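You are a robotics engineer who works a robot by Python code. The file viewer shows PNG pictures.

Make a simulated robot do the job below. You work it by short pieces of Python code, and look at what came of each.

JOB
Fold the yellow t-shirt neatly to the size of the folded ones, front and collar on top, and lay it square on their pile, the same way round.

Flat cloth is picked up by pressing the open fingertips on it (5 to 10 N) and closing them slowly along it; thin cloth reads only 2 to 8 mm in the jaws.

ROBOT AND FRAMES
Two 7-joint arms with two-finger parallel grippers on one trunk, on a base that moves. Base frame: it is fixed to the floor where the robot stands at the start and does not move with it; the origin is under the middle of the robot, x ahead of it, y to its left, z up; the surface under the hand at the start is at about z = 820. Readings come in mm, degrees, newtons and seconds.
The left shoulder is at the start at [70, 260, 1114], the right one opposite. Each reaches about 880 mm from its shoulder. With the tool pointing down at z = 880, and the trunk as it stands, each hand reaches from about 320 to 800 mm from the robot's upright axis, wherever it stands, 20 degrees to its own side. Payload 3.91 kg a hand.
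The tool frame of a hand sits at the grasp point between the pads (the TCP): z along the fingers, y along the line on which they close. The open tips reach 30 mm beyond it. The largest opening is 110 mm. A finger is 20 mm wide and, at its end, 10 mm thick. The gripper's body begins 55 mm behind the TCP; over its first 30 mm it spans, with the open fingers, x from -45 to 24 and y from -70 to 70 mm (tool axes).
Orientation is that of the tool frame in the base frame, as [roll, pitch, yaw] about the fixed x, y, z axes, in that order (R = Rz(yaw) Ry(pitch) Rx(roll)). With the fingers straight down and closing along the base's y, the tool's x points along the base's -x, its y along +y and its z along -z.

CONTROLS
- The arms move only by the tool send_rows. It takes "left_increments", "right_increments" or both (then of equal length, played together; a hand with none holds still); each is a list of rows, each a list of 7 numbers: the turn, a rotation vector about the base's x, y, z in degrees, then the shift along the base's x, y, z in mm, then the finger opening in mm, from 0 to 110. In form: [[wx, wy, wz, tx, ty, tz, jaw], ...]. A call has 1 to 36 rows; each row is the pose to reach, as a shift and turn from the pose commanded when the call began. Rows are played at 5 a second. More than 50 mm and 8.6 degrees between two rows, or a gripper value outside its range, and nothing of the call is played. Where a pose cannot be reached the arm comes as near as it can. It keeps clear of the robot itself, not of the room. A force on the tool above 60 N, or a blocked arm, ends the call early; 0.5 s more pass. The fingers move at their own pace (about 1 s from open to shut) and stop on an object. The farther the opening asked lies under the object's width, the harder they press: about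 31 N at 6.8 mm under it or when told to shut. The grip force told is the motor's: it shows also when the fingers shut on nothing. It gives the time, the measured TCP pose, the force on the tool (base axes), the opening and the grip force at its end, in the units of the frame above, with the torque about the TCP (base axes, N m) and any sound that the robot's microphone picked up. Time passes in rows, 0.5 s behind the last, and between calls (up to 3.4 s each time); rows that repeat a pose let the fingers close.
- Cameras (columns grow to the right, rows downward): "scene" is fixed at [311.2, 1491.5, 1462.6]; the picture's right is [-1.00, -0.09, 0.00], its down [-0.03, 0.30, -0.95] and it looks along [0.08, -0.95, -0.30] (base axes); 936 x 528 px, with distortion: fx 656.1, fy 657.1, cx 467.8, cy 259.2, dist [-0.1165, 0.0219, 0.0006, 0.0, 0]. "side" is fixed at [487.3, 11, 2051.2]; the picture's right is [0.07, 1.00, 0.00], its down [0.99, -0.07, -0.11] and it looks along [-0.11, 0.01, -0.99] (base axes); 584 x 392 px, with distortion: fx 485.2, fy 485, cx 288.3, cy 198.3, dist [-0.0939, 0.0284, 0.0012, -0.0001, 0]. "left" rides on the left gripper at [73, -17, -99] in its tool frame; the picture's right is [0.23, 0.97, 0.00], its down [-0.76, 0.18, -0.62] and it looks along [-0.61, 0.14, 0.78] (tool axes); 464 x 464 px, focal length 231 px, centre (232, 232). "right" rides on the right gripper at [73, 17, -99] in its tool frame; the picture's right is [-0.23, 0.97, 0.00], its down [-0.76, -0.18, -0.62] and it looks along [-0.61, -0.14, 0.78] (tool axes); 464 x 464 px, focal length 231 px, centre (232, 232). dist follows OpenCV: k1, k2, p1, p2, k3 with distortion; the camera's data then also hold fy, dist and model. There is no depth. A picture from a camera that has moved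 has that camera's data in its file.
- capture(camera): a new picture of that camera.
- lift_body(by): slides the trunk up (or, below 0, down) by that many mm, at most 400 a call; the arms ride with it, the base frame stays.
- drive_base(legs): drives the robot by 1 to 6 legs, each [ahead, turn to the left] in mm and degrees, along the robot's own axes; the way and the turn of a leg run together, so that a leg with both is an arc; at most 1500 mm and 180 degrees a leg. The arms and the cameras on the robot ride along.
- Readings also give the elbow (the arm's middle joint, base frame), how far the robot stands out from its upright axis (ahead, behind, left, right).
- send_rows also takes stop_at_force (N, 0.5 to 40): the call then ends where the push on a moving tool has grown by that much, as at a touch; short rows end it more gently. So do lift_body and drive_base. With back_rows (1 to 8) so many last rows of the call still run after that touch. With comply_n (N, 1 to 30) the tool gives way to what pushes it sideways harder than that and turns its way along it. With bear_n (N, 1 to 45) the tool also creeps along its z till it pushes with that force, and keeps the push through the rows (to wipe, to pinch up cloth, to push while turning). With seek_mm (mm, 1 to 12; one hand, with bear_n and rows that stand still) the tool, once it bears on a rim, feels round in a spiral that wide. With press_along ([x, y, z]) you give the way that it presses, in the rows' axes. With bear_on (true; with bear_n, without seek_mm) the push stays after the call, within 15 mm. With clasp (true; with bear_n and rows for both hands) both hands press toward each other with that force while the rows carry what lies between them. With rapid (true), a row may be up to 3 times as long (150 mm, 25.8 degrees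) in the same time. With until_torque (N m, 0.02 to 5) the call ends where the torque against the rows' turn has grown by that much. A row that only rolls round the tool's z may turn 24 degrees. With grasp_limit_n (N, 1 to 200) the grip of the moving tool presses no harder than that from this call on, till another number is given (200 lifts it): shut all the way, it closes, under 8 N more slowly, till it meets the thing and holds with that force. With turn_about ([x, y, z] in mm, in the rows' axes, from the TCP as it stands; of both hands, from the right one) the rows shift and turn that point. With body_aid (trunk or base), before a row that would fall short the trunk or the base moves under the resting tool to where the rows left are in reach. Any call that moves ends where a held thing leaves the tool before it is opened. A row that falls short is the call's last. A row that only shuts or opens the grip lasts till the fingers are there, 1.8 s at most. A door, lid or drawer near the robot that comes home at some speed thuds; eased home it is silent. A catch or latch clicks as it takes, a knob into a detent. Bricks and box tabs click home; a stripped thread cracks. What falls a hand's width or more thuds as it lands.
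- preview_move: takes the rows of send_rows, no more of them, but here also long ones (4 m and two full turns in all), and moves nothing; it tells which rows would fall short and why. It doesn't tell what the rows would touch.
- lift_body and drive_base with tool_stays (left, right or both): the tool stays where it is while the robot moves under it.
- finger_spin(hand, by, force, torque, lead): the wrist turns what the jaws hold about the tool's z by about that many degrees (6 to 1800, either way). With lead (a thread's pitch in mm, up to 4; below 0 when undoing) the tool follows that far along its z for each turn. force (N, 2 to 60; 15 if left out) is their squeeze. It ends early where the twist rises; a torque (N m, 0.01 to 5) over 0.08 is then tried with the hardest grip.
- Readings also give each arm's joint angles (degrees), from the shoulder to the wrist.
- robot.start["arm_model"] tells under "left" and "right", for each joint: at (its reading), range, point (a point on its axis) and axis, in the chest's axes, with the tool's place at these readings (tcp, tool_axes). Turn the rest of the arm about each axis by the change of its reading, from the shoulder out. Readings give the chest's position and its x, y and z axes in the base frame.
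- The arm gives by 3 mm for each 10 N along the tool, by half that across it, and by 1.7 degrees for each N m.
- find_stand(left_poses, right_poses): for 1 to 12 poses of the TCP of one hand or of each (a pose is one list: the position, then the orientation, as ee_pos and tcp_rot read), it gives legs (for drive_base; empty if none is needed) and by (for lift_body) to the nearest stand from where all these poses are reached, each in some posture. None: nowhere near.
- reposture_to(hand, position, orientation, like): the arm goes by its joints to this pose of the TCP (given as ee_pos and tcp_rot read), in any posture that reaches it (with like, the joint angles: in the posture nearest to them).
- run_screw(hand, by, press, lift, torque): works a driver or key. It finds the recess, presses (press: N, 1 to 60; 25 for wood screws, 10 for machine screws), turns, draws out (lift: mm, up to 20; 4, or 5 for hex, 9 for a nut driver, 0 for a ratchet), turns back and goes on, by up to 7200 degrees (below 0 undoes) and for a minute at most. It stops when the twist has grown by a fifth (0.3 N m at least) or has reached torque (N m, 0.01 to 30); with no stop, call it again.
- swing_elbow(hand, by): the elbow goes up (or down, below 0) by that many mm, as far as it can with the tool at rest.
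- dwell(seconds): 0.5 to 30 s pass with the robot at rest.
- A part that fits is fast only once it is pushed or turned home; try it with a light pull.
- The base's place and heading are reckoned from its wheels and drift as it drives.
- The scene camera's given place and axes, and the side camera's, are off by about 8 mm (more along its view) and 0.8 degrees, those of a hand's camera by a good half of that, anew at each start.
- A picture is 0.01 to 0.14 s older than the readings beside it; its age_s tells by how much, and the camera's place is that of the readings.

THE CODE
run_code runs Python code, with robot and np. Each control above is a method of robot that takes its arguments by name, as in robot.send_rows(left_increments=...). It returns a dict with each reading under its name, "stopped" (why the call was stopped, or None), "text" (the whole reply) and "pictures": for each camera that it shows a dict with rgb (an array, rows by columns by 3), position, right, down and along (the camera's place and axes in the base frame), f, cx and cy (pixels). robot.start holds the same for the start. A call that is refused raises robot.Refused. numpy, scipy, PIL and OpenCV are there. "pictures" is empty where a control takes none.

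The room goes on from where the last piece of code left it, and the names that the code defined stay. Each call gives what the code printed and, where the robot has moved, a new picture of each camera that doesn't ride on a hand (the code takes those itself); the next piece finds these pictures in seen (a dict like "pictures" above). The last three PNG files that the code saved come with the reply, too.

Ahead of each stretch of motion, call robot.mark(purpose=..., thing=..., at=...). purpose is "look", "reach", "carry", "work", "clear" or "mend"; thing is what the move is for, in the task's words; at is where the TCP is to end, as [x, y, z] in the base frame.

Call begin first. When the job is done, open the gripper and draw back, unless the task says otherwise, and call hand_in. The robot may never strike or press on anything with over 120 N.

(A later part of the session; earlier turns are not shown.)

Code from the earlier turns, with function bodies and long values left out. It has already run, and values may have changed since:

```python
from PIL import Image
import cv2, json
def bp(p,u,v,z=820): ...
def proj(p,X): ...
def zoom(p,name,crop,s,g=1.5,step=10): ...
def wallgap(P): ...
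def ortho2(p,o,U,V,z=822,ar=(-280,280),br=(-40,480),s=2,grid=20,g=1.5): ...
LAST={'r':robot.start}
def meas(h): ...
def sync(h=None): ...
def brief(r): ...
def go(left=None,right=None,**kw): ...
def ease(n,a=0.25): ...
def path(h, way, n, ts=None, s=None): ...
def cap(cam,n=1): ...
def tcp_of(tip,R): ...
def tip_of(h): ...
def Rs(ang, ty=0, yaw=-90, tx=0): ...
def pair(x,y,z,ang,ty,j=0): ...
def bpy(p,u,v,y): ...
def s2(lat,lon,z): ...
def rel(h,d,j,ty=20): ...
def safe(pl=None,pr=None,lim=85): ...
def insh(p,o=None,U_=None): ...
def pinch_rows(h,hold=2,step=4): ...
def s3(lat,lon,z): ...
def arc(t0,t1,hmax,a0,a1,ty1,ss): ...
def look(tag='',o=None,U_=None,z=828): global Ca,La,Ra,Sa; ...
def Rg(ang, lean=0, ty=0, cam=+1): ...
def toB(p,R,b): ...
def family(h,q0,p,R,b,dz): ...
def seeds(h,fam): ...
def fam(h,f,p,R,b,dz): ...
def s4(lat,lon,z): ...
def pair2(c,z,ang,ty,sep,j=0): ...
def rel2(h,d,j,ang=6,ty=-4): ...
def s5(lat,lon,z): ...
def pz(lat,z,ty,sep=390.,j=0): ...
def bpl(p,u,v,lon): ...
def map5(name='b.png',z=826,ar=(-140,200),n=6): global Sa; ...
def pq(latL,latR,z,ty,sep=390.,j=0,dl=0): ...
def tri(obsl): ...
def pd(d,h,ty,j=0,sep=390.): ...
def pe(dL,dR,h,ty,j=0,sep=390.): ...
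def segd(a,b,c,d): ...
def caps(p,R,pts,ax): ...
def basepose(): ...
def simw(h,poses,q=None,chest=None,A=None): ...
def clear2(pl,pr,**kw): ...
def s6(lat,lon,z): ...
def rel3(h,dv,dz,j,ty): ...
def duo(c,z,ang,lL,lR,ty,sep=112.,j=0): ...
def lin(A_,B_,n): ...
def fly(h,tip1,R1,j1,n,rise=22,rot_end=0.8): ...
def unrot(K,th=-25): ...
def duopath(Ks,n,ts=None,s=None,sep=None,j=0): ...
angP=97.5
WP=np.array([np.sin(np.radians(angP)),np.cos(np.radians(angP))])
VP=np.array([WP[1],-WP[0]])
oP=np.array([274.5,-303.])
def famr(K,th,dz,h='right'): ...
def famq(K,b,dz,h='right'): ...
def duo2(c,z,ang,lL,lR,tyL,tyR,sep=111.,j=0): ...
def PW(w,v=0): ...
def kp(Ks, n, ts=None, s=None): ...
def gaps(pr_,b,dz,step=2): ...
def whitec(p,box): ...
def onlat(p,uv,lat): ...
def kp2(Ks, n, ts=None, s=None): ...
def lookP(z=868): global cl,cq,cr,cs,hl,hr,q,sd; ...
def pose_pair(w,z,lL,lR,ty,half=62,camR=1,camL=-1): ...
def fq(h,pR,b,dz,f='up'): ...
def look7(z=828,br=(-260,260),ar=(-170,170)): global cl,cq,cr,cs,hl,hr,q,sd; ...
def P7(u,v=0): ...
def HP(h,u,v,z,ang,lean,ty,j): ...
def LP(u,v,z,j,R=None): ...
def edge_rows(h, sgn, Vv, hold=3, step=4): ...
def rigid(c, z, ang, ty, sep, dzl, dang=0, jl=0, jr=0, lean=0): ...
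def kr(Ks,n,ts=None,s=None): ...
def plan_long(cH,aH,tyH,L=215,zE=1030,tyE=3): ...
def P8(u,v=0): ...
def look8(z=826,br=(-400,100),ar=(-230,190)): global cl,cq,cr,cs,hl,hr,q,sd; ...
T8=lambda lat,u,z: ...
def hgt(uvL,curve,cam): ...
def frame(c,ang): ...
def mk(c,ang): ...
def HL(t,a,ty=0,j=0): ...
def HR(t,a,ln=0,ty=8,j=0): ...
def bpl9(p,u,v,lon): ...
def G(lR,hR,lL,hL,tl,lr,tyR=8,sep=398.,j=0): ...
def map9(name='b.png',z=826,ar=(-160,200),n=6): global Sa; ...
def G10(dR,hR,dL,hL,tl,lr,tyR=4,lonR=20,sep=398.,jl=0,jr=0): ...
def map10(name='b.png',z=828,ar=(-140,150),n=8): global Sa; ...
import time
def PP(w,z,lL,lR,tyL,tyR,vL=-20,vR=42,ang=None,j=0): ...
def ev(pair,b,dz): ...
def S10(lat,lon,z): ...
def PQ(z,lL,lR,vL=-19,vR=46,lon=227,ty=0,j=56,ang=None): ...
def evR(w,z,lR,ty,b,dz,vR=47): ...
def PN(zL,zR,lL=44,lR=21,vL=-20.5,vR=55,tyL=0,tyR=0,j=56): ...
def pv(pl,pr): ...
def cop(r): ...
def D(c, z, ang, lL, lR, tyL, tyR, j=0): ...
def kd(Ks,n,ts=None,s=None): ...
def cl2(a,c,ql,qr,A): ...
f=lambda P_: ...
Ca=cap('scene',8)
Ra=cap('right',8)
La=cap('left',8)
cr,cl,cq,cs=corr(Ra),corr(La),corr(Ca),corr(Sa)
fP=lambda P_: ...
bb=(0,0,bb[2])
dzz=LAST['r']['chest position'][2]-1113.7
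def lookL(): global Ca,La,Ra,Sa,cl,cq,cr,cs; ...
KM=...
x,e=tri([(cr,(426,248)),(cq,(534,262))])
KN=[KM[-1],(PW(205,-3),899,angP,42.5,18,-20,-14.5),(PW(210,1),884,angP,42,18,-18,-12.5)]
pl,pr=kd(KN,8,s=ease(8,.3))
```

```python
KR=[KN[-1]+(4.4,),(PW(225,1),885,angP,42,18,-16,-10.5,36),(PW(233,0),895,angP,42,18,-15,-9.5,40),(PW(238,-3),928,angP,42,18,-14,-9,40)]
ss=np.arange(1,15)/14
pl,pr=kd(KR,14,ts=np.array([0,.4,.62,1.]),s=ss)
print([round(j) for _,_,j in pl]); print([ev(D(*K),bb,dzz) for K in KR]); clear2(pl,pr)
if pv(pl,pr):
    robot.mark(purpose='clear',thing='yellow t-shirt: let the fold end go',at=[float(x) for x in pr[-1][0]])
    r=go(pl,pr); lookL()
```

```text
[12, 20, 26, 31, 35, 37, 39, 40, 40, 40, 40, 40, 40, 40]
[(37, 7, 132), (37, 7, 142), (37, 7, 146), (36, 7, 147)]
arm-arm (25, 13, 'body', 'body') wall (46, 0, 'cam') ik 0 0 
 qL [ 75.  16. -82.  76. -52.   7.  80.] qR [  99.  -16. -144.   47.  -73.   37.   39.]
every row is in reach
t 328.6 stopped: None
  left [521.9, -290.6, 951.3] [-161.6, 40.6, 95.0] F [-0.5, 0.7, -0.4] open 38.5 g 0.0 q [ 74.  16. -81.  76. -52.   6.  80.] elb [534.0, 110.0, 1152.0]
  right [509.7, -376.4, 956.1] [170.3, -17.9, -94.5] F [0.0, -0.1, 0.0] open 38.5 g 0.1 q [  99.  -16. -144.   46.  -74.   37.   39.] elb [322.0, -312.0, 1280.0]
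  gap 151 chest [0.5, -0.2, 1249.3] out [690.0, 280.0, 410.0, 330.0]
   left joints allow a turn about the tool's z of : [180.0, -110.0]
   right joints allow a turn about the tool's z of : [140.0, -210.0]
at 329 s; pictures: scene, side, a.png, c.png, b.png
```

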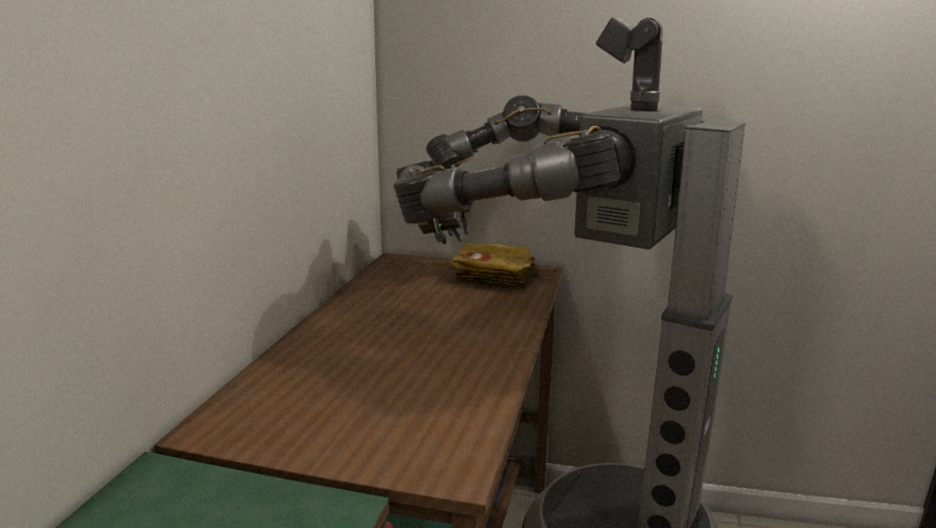

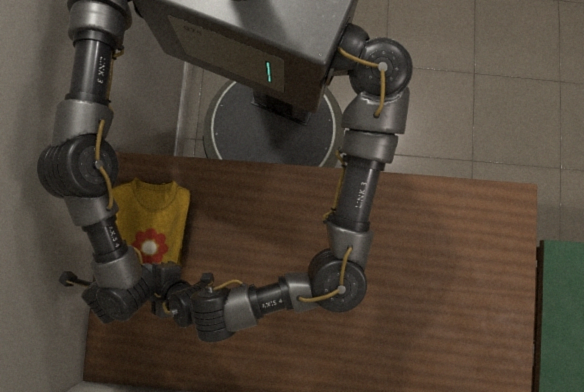

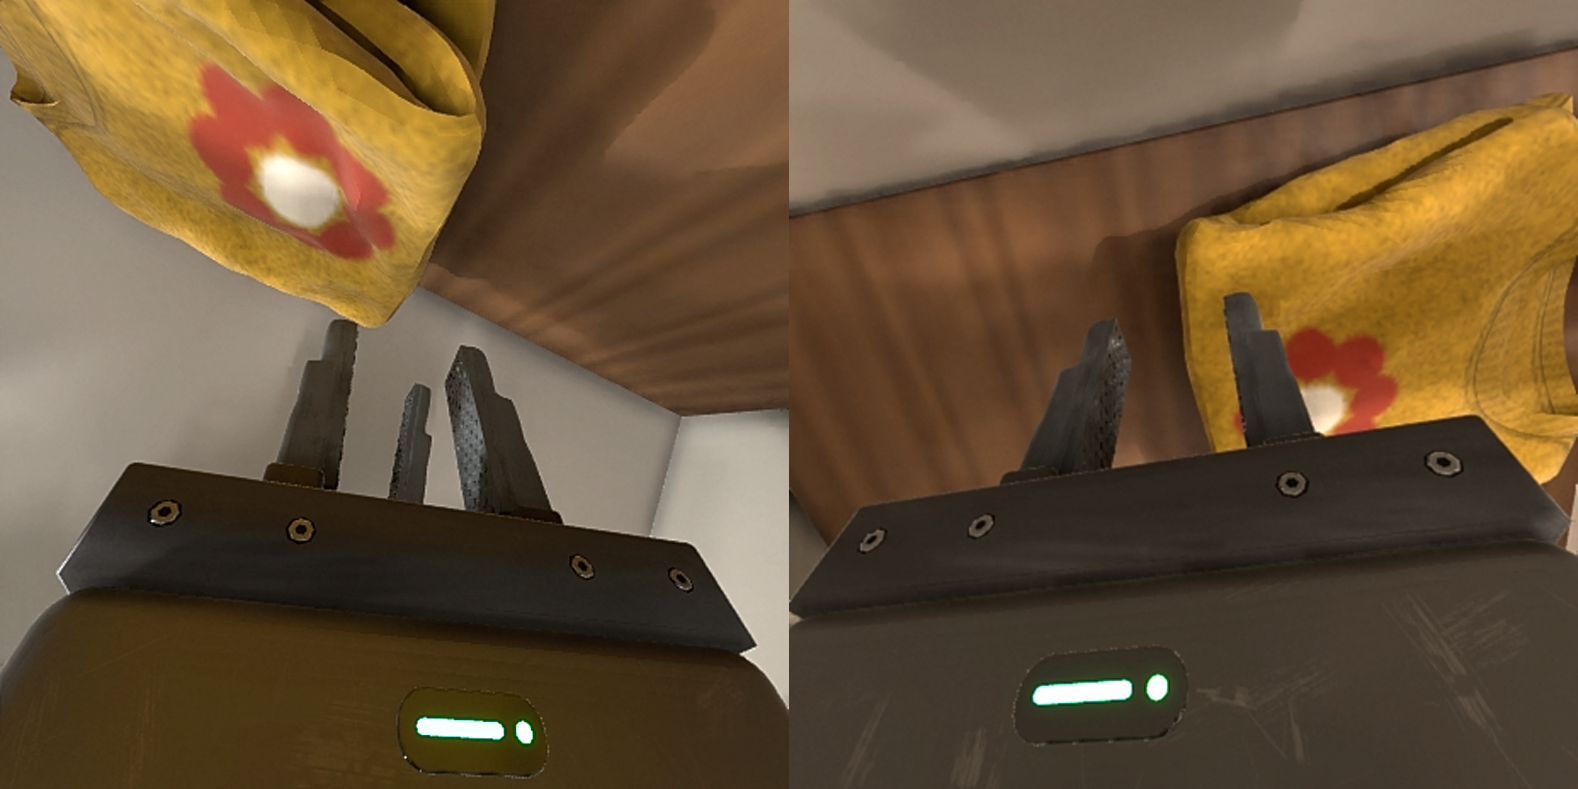

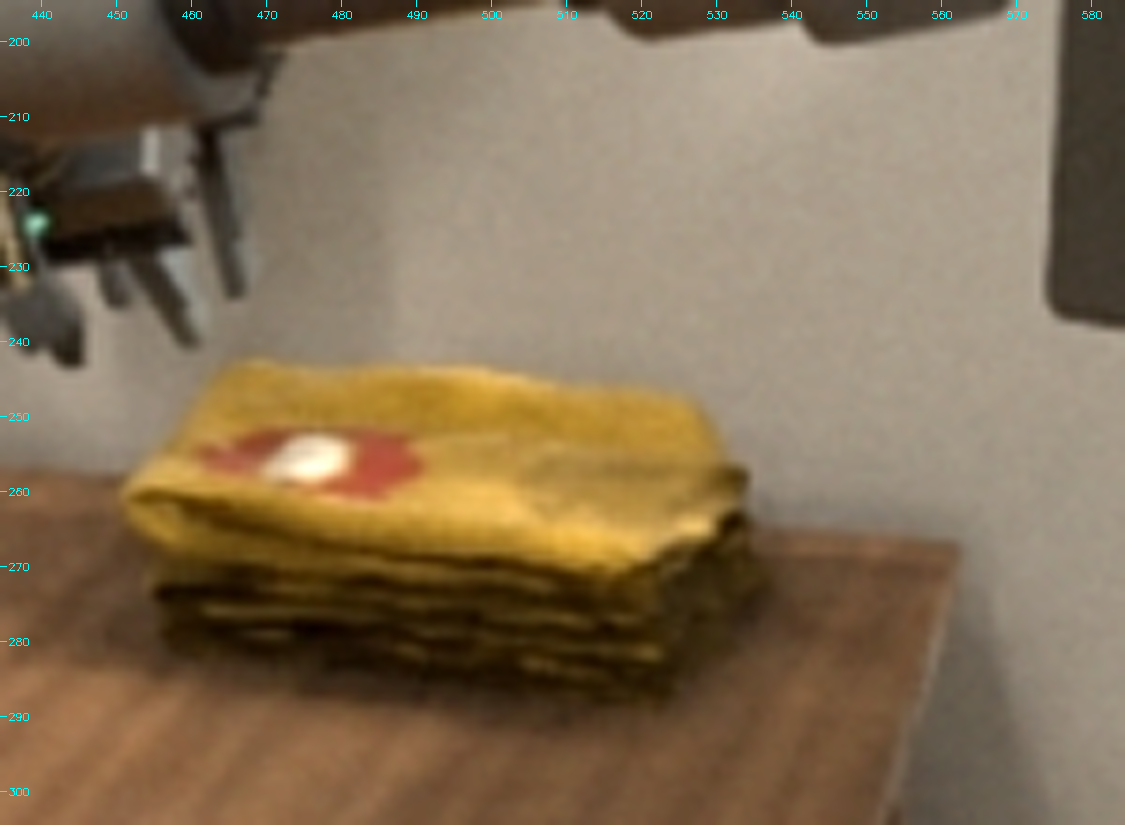

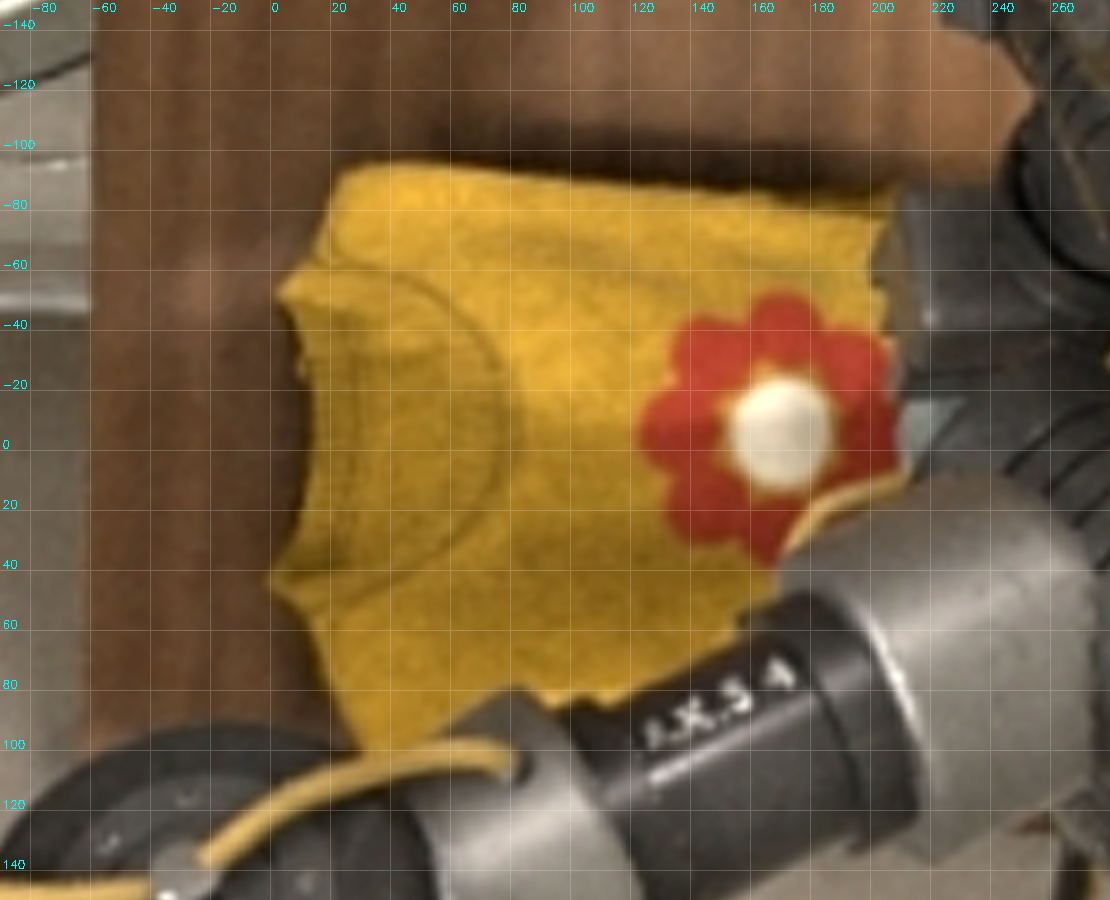

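```python
print('right cam',fP(cr['position']),'left cam',fP(cl['position']))
Image.fromarray(ortho2(cr,oP,WP,VP,z=866,ar=(-80,150),br=(-20,280),s=4.2,g=2.0)).save('a.png')
zoom(La,'b.png',(0,0,330,220),4.2,2.2)
x,e=tri([(cr,(236,133)),(cq,(467,243.5)),(cl,(222,191))]); print('far fold corner',fP(x),e)
x,e=tri([(cq,(451,260.5)),(cl,(283,72))]); print('near fold corner',fP(x),e)
x,e=tri([(cq,(476,255.5)),(cl,(175,111)),(cr,(309,243)),(cs,tuple(proj(cs,np.r_[PW(170,-6),865][None])[0][0]))]); print('flower',fP(x),e)
x,e=tri([(cq,(534,257.5)),(cl,(7,57)),(cs,tuple(proj(cs,np.r_[PW(0,43),865][None])[0][0]))]); print('far collar tip',fP(x),e)
for uvl in((60,114),(100,137),(140,160),(180,177)):
    out=[]
    for lat in(70,80,90): out.append(onlat(cl,uvl,lat))
    print(uvl,out)
for uvq in((522,246.5),(505,245),(493,243.5),(480,244)): print(uvq,[onlat(cq,uvq,lat) for lat in(70,80,90)])
```

```text
right cam [  80.1  242.2 1073.4] left cam [-170.   225.6  975.2]
far fold corner [ 87.9 220.4 885.8] [0.7, 3.6, 3.3]
near fold corner [-87.5 225.7 887.9] [2.0, 2.0]
flower [-14.6 170.4 883.9] [2.9, 2.2, 3.9, 3.2]
far collar tip [ 40.5   3.8 873.5] [1.9, 0.9, 2.5]
(60, 114) [array([ 70. ,  44.4, 890.1]), array([ 80. ,  36.8, 886.5]), array([ 90. ,  29.3, 883. ])]
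(100, 137) [array([ 70. ,  88.1, 894.1]), array([ 80. ,  82.4, 890.7]), array([ 90. ,  76.6, 887.3])]
(140, 160) [array([ 70. , 133.2, 898.2]), array([ 80. , 129.4, 895. ]), array([ 90. , 125.5, 891.8])]
(180, 177) [array([ 70. , 177.1, 896.5]), array([ 80. , 175.1, 893.2]), array([ 90. , 173.1, 889.9])]
(522, 246.5) [array([ 70. ,  45.8, 895.1]), array([ 80. ,  47.2, 892.1]), array([ 90. ,  48.5, 889. ])]
(505, 245) [array([ 70. ,  97. , 896.2]), array([ 80. ,  98.6, 893.2]), array([ 90. , 100.2, 890.1])]
(493, 243.5) [array([ 70. , 133.4, 898.4]), array([ 80. , 135.1, 895.4]), array([ 90. , 136.9, 892.3])]
(480, 244) [array([ 70. , 173. , 894.1]), array([ 80. , 175. , 891.1]), array([ 90., 177., 888.])]
at 329 s; pictures: a.png, b.png
```

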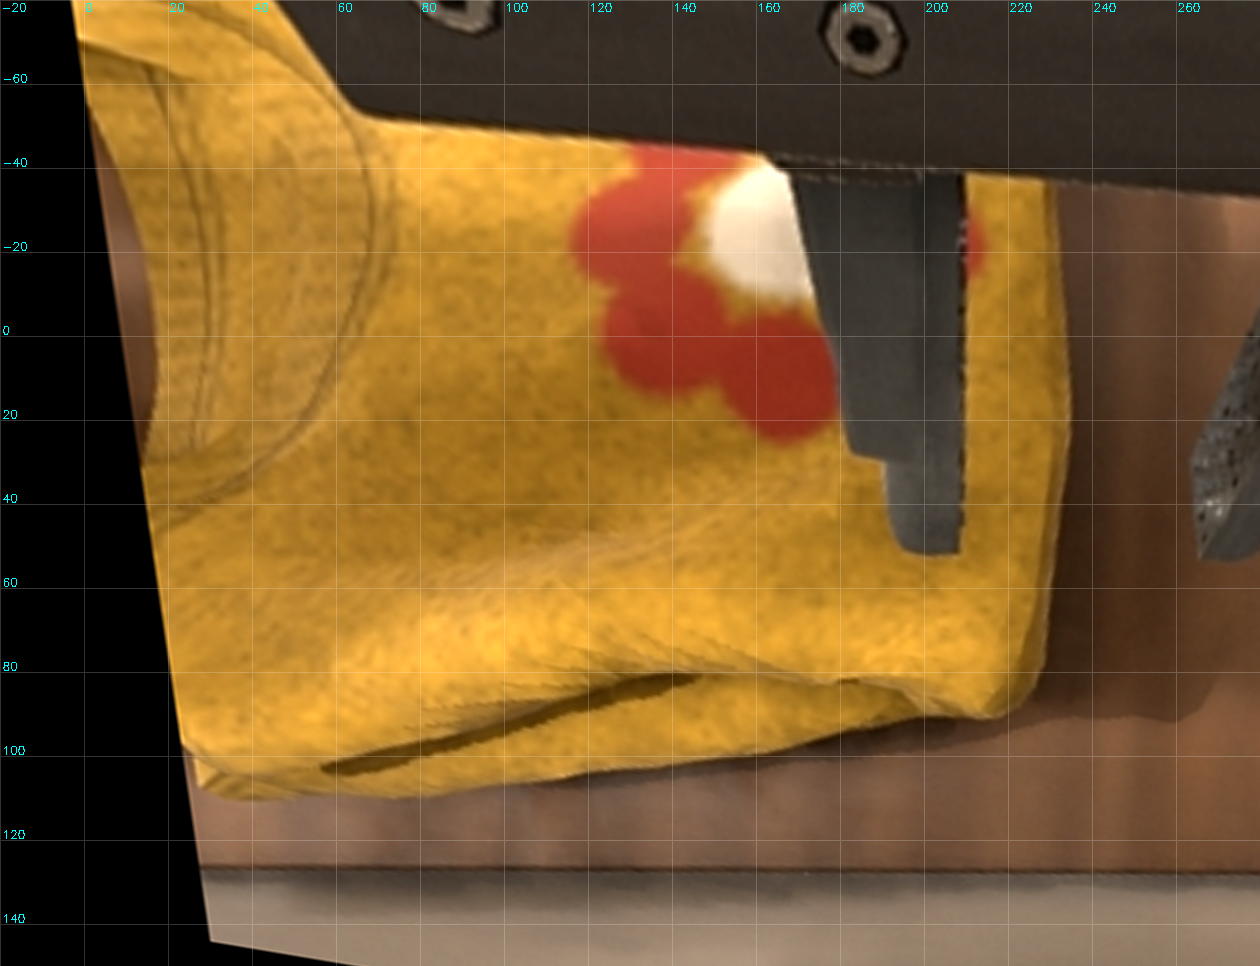

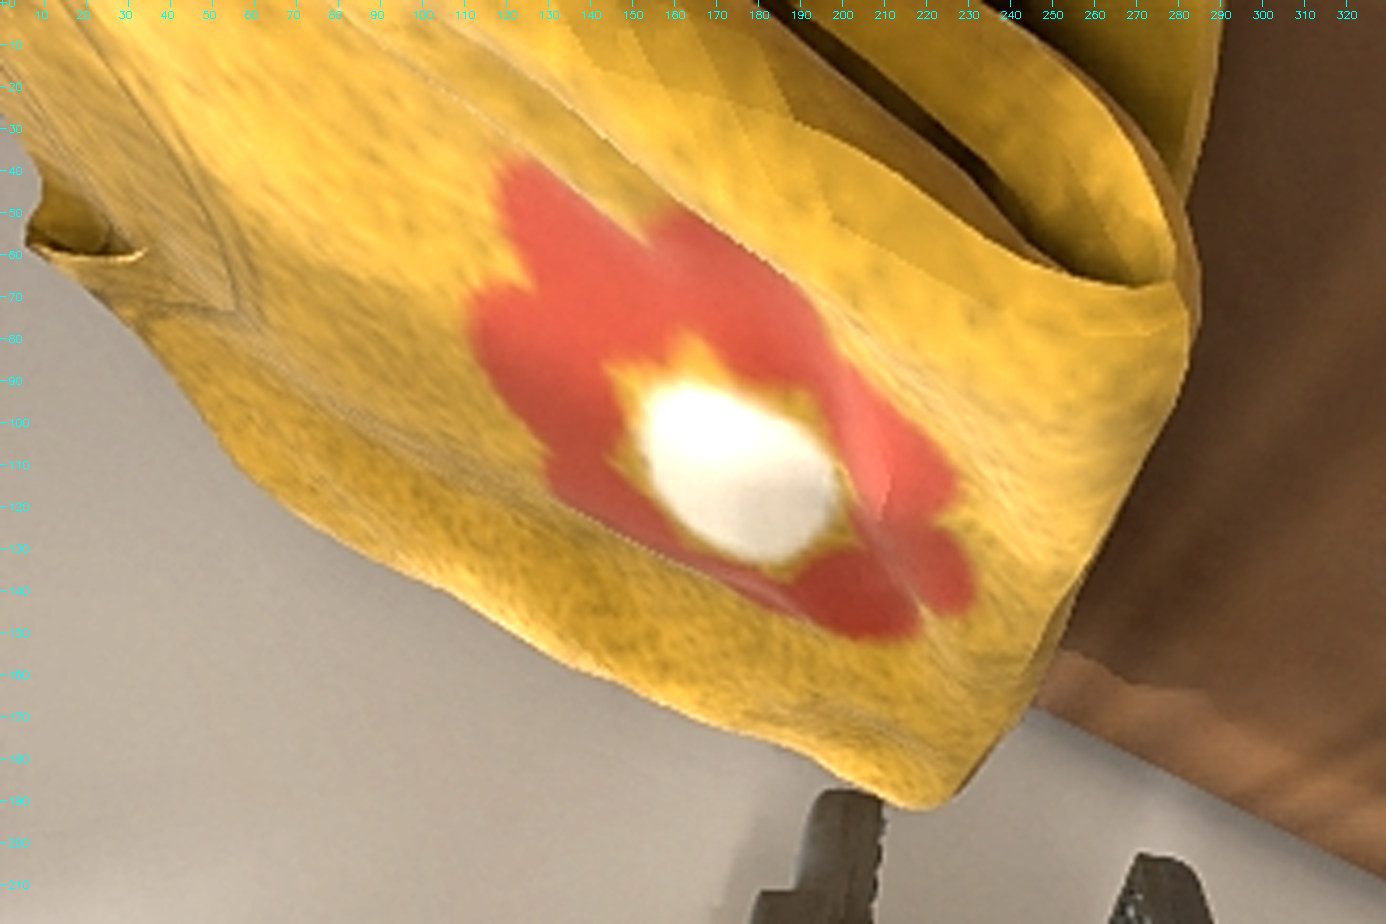

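```python
def HRp(w,v,z,lean,ty,j=50): R=Rg(angP,lean,ty,1); return (tcp_of(np.r_[PW(w,v),z],R),R,j)
def HLp(w,v,z,lean,ty,j=50): R=Rg(angP,lean,ty,-1); return (tcp_of(np.r_[PW(w,v),z],R),R,j)
hd=bb[2]; print(hd,dzz,LAST['r']['trunk travel left (down, up)'])
for back in(0,80,140,200):
  for dz_ in(136,230,305):
    b=(-back*np.cos(np.radians(hd)),-back*np.sin(np.radians(hd)),hd)
    print(back,dz_,[(ty,ev((HLp(65,-110,862,12,0),HRp(85,124,853,33,ty)),b,dz_)) for ty in(0,-7,-14)],'hover',ev((HLp(65,-120,920,12,0),HRp(100,100,915,33,-12)),b,dz_))
```

```text
-26.3 135.0 [-759.0, 181.0]
0 136 [(0, (21, 7, 19)), (-7, (21, 7, 31)), (-14, (21, 6, 48))] hover (21, 6, 67)
0 230 [(0, (23, 7, 22)), (-7, (23, 7, 38)), (-14, (23, 6, 60))] hover (21, 6, 72)
0 305 [(0, (30, 11, 29)), (-7, (30, 10, 51)), (-14, (30, 9, 84))] hover (23, 7, 85)
80 136 [(0, (22, 8, 48)), (-7, (22, 7, 72)), (-14, (22, 5, 103))] hover (22, 5, 119)
80 230 [(0, (26, 10, 59)), (-7, (26, 10, 90)), (-14, (26, 7, 141))] hover (23, 5, 133)
80 305 [(0, (74, 85, 59)), (-7, (74, 88, 77)), (-14, (74, 0, None))] hover (27, 6, 186)
140 136 [(0, (24, 10, 89)), (-7, (24, 7, 132)), (-14, (24, 0, None))] hover (23, 0, None)
140 230 [(0, (33, 88, 81)), (-7, (33, 0, None)), (-14, (33, 0, None))] hover (25, 0, None)
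140 305 [(0, (65, 0, None)), (-7, (65, 0, None)), (-14, (65, 0, None))] hover (83, 0, None)
200 136 [(0, (28, 0, None)), (-7, (28, 0, None)), (-14, (28, 0, None))] hover (23, 0, None)
200 230 [(0, (69, 0, None)), (-7, (69, 0, None)), (-14, (69, 0, None))] hover (32, 0, None)
200 305 [(0, (13, 0, None)), (-7, (13, 0, None)), (-14, (13, 0, None))] hover (69, 0, None)
at 329 s; pictures: none, as the robot has not moved
```

```python
t0=time.time()
def evR2(c,b,dz_):
    ob=fam('right','up',c[0],c[1],b,dz_)
    if not ob: return None
    return (round(min(wallgap(pt[3]) for _,pt in ob)),len(ob),int(ob[len(ob)//2][0][3]))
for back in(100,120,140,170):
  for h2 in(hd,-18,-10):
    b=(-back*np.cos(np.radians(hd)),-back*np.sin(np.radians(hd)),h2)
    print(back,h2,'start',[evR2(HRp(w,55,935,20,ty),b,136) for w,ty in((100,-9),(130,-5))],'hover',[evR2(HRp(90,105,905,33,ty),b,136) for ty in(-4,-9)],'out',[evR2(HRp(85,125,853,33,ty),b,136) for ty in(-4,-9)],'in',[evR2(HRp(85,108,853,33,ty),b,136) for ty in(-4,-9)])
print(time.time()-t0)
```

```text
100 -26.3 start [(98, 9, 68), (107, 10, 61)] hover [(89, 7, 73), (111, 5, 66)] out [(73, 8, 68), (96, 6, 60)] in [(86, 7, 68), (109, 6, 60)]
100 -18 start [(65, 9, 82), (70, 9, 77)] hover [(68, 6, 85), (84, 5, 80)] out [(51, 7, 81), (67, 6, 75)] in [(65, 7, 81), (81, 6, 75)]
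100 -10 start [(43, 8, 93), (47, 9, 89)] hover [(53, 5, 96), (66, 5, 92)] out [(36, 6, 91), (50, 6, 87)] in [(50, 6, 92), (63, 6, 87)]
120 -26.3 start [(122, 8, 58), (135, 9, 51)] hover [(105, 7, 66), (130, 5, 57)] out [(90, 8, 59), (118, 6, 50)] in [(103, 8, 60), (130, 6, 51)]
120 -18 start [(82, 8, 75), (88, 9, 70)] hover [(79, 6, 79), (97, 5, 74)] out [(62, 7, 75), (82, 6, 68)] in [(75, 7, 75), (94, 6, 68)]
120 -10 start [(56, 8, 87), (60, 9, 83)] hover [(62, 6, 91), (77, 5, 86)] out [(45, 6, 86), (60, 6, 81)] in [(59, 6, 86), (74, 6, 81)]
140 -26.3 start [(153, 7, 48), (173, 7, 36)] hover [(123, 7, 57), (155, 4, 45)] out [(111, 8, 49), (149, 6, 37)] in [(123, 8, 50), (160, 6, 38)]
140 -18 start [(101, 8, 67), (110, 9, 61)] hover [(92, 6, 73), (113, 5, 66)] out [(76, 8, 68), (99, 6, 60)] in [(89, 7, 68), (111, 6, 60)]
140 -10 start [(71, 8, 81), (76, 9, 76)] hover [(72, 6, 85), (88, 5, 80)] out [(55, 7, 80), (72, 6, 74)] in [(69, 7, 81), (85, 6, 75)]
170 -26.3 start [None, None] hover [(166, 6, 37), None] out [(92, 88, 48), None] in [(178, 12, 23), None]
170 -18 start [(139, 7, 54), (156, 8, 44)] hover [(116, 6, 61), (144, 5, 53)] out [(103, 8, 55), (134, 7, 45)] in [(114, 8, 55), (146, 6, 45)]
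170 -10 start [(98, 7, 70), (105, 8, 64)] hover [(90, 6, 75), (110, 5, 69)] out [(75, 7, 70), (96, 6, 63)] in [(86, 7, 71), (108, 6, 64)]
1.9845921993255615
at 329 s; pictures: none, as the robot has not moved
```

```python
for uv in((922,527),(935,480),(935,500)): print(uv,[np.round(bp(cq,*uv,z)) for z in(0,100,300)])
print('floor seen by side camera, top edge',[np.round(bp(cs,u,0,0)) for u in(150,300,450,583)])
zoom(Ca,'c.png',(560,250,936,528),3,2.0,step=0)
# free space swept by the base, drawn in the scene picture
b1=np.array([-132*np.cos(np.radians(hd)),-132*np.sin(np.radians(hd))]); th=np.linspace(0,2*np.pi,90)
im=np.clip(Ca['rgb']*1.8,0,255).astype(np.uint8).copy()
for z in(0,250,800,1300):
    uv,_=proj(cq,np.c_[b1[0]+290*np.cos(th),b1[1]+290*np.sin(th),np.full(90,z)]); cv2.polylines(im,[np.round(uv).astype(np.int32)],True,(0,255,255),1)
Image.fromarray(im).save('a.png')
```

```text
(922, 527) [array([-1052.,  -276.,     0.]), array([-959., -156.,  100.]), array([-773.,   86.,  300.])]
(935, 480) [array([-1246.,  -536.,     0.]), array([-1139.,  -398.,   100.]), array([-926., -121.,  300.])]
(935, 500) [array([-1179.,  -419.,     0.]), array([-1077.,  -289.,   100.]), array([-873.,  -28.,  300.])]
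floor seen by side camera, top edge [array([-710., -524.,    0.]), array([-655.,  160.,    0.]), array([-617.,  850.,    0.]), array([-594., 1496.,    0.])]
at 329 s; pictures: c.png, a.png
```

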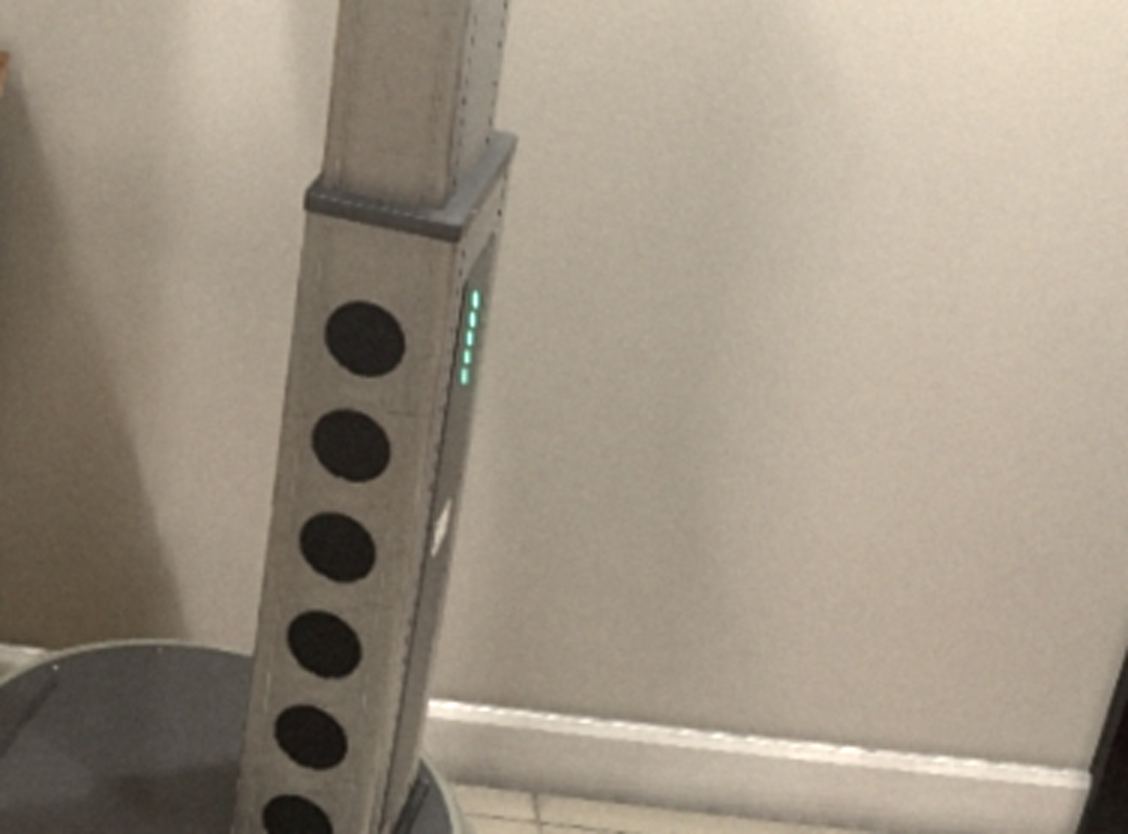

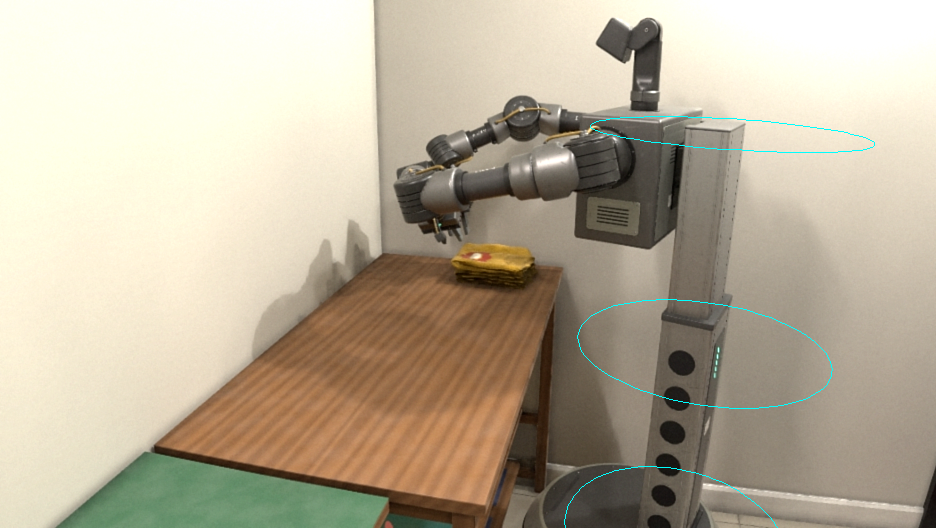

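```python
robot.mark(purpose='reach',thing='yellow t-shirt: square its sides with the pile',at=[float(x) for x in meas('right')[0]+np.r_[-130*np.cos(np.radians(hd)),-130*np.sin(np.radians(hd)),0]])
r=robot.drive_base(legs=[[-130,0]]); LAST['r']=r; sync(); brief(r)
print(r['robot x, y, heading'],r['stopped'],fP(tip_of('left')),fP(tip_of('right')))
lookL(); print('right cam',fP(cr['position']),'left cam',fP(cl['position']))
Image.fromarray(ortho2(cr,oP,WP,VP,z=866,ar=(-110,160),br=(-60,280),s=3.8,g=2.0)).save('b.png')
```

```text
t 330.2 stopped: None
  left [404.5, -231.5, 953.1] [-161.7, 40.5, 94.9] F [-0.6, 0.8, -0.1] open 38.5 g 0.2 q [ 74.  16. -81.  76. -52.   6.  80.] elb [418.0, 167.0, 1154.0]
  right [392.4, -317.5, 957.1] [170.8, -17.8, -94.6] F [0.0, 0.2, -0.1] open 38.5 g 0.2 q [  99.  -16. -143.   47.  -73.   36.   39.] elb [206.0, -256.0, 1281.0]
  gap 190 chest [-117.5, 59.0, 1249.4] out [690.0, 280.0, 410.0, 330.0]
[-113.2, 57.8, -26.4] None [-67.8 114.3 931.4] [  8.3 114.5 928.9]
right cam [  37.2  117.3 1074.5] left cam [-213.2  101.5  977.3]
at 330 s; pictures: scene, side, a.png, c.png, b.png
```

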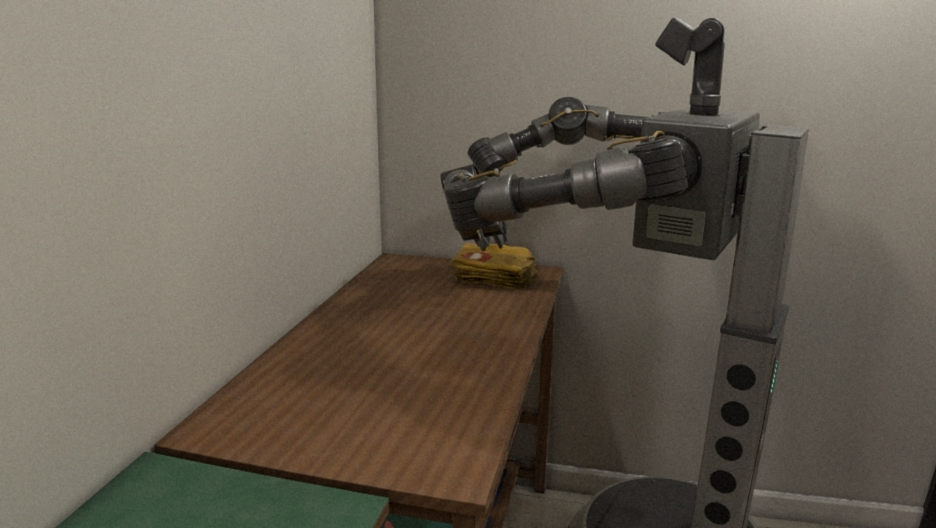

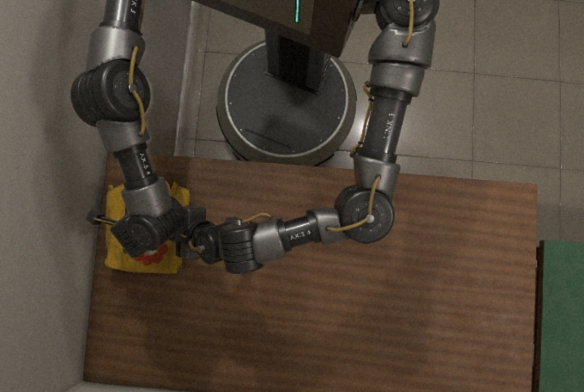

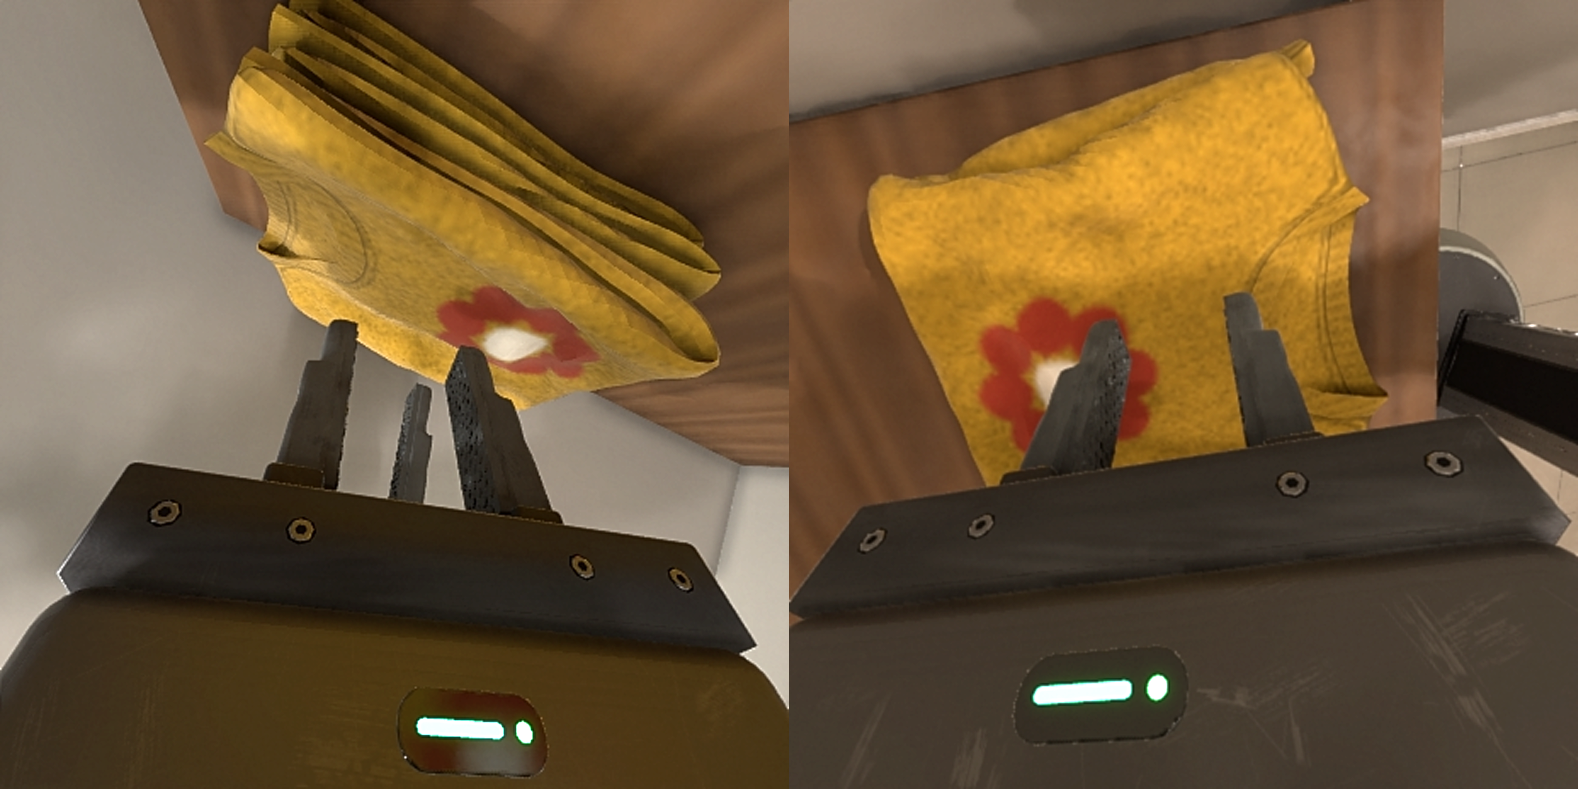

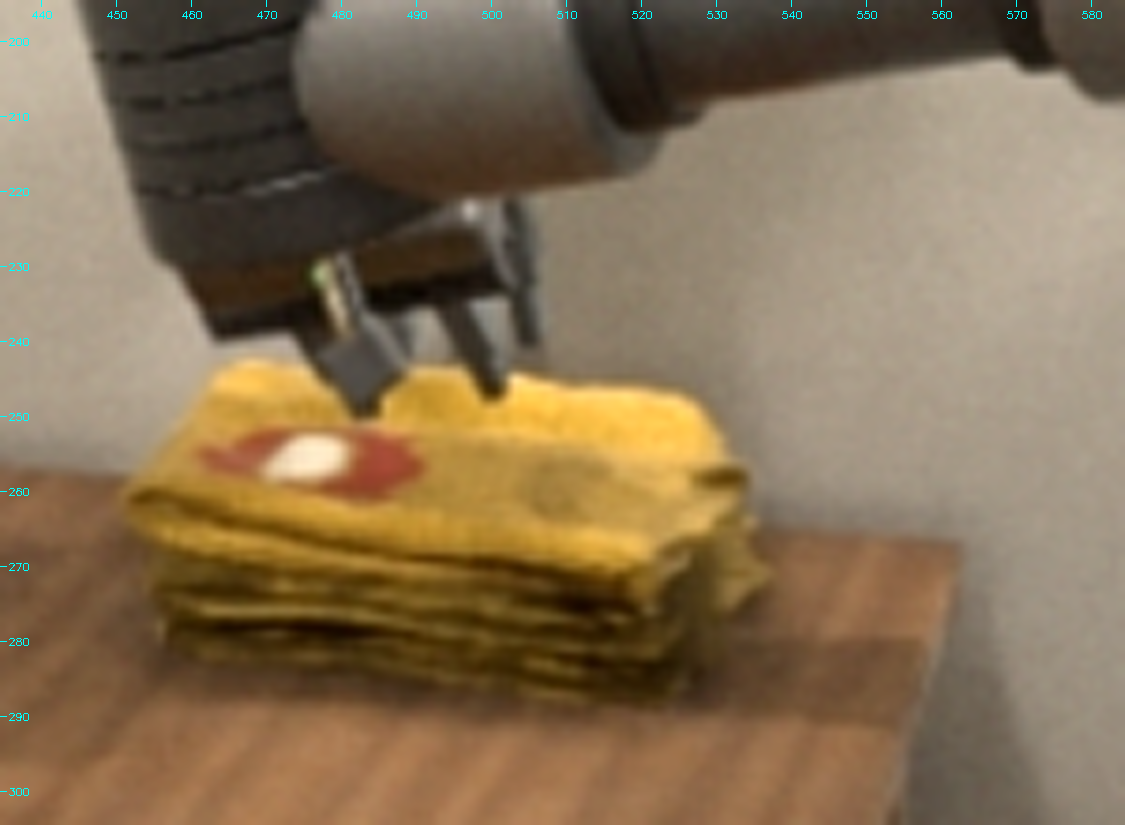

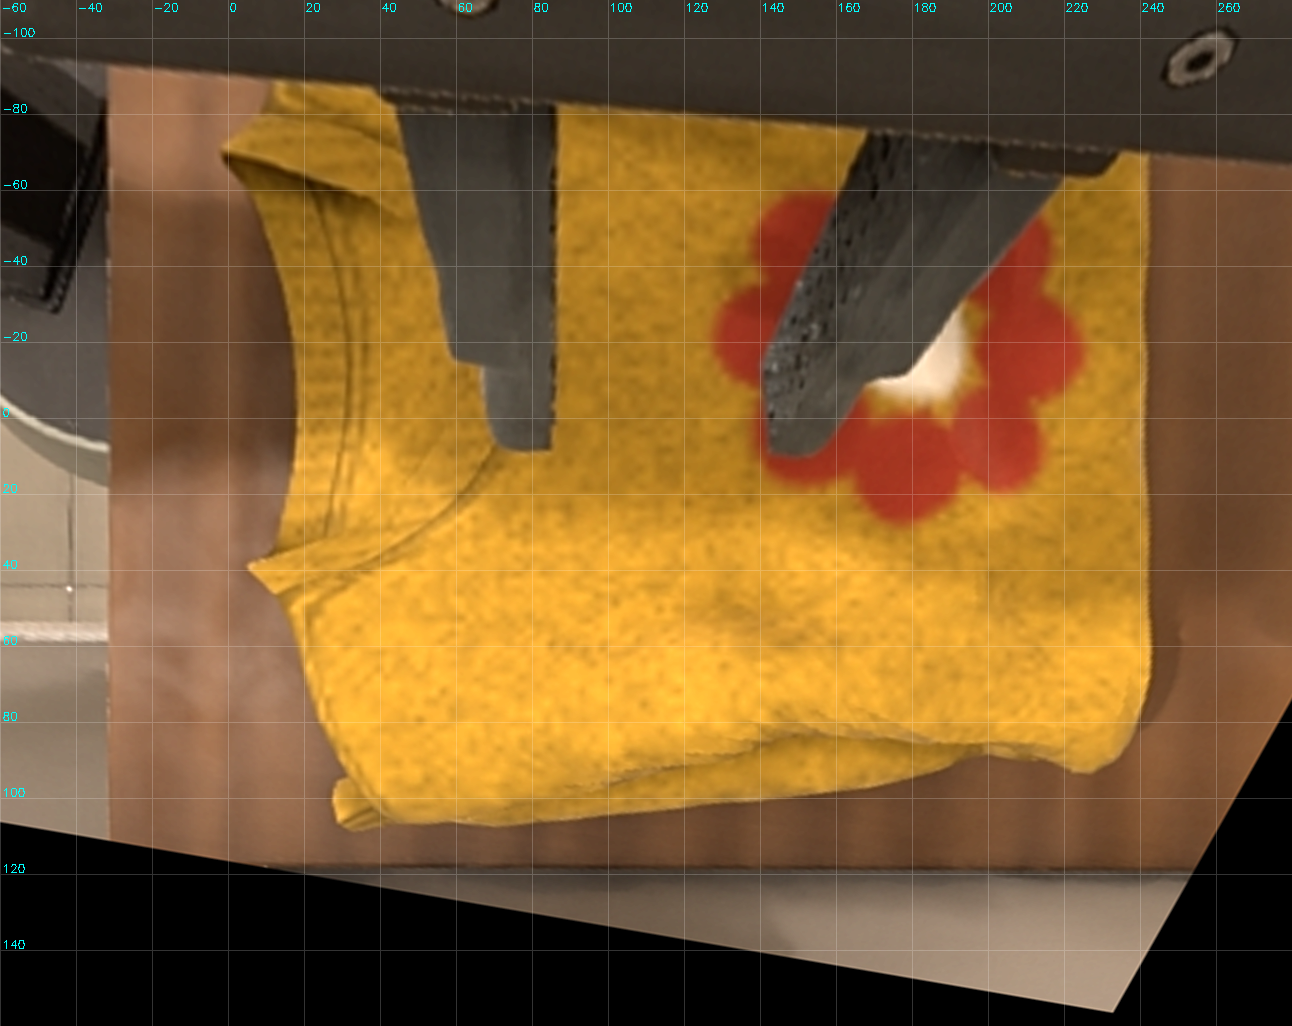

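```python
zoom(La,'a.png',(110,0,440,250),4.4,2.3)
for nm,uv in(('top half crest at shoulder',(140,46)),('hem half corner',(147,29)),('pile top corner',(160,27)),('top crest mid',(290,125)),('hem crest mid',(290,113)),('fold corner',(421,214)),('pile fold corner',(423,160))):
    print(nm,[onlat(cl,uv,lat) for lat in(-100,-92,-85)])
ch=np.array(LAST['r']['chest position']); bb=(ch[0],ch[1],LAST['r']['robot x, y, heading'][2]); dzz=ch[2]-1113.7
WR=[HRp(100,62,925,27,-8,46),HRp(90,105,903,33,-8,50),HRp(87,121,874,33,-8,50),HRp(86,127,855,33,-8,50)]
WL=[HLp(92,-105,925,32,-8,46),HLp(75,-121,895,17,-2,50),HLp(70,-119,874,13,0,50),HLp(70,-115,865,12,0,50)]
print([ev((a,c),bb,dzz) for a,c in zip(WL,WR)])
ts=np.array([0,.36,.68,.87,1.]); ss=ease(20,.25)
pl=path('left',WL,20,ts=ts,s=ss); pr=path('right',WR,20,ts=ts,s=ss)
clear2(pl,pr); pv(pl,pr)
def lowest(p,R,j):
    pts=[(x,y,z) for x in(-10,10) for y in(-j/2-10,j/2+10) for z in(30,)]+[(x,y,-55) for x in(-45,24) for y in(-66,66)]
    return [fP(p+R@np.array(v,float)) for v in pts]
for x in lowest(*WR[-1]): print(x)
print('right camera',fP(WR[-1][0]+WR[-1][1]@np.array([73,17,-99.])))
```

```text
top half crest at shoulder [array([-100. ,   30. ,  883.6]), array([-92.,  25., 877.]), array([-85. ,  20.6, 871.2])]
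hem half corner [array([-100. ,   28.5,  872.4]), array([-92. ,  23.3, 865. ]), array([-85. ,  18.8, 858.5])]
pile top corner [array([-100. ,   33.5,  867.4]), array([-92. ,  28.7, 859.6]), array([-85. ,  24.5, 852.8])]
top crest mid [array([-100. ,  120. ,  884.2]), array([-92. , 121.3, 877.6]), array([-85. , 122.4, 871.9])]
hem crest mid [array([-100. ,  117.3,  877.2]), array([-92. , 118.5, 870.1]), array([-85. , 119.4, 864. ])]
fold corner [array([-100. ,  213.7,  896.9]), array([-92. , 221.7, 891.2]), array([-85. , 228.6, 886.3])]
pile fold corner [array([-100. ,  205.9,  862.6]), array([-92. , 213.3, 854.5]), array([-85. , 219.8, 847.4])]
[(30, 6, 155), (24, 5, 138), (24, 6, 127), (24, 7, 126)]
arm-arm (3, 19, 'j6', 'j5') wall (12, 19, 'cam') ik 0 0 
 qL [ 81.   4. -94.  79. -71.  -9.  91.] qR [  90.   -9. -147.   51.  -73.   16.   40.]
every row is in reach
[118.6 119.9 844.7]
[118.6  50.6 854.5]
[135.4 121.4 855.5]
[135.4  52.1 865.3]
[ 43.  157.9 892.1]
[ 43.   27.2 910.5]
[100.8 163.1 929.4]
[100.8  32.4 947.7]
right camera [ 118.    89.8 1003.9]
at 330 s; pictures: scene, side, a.png
```

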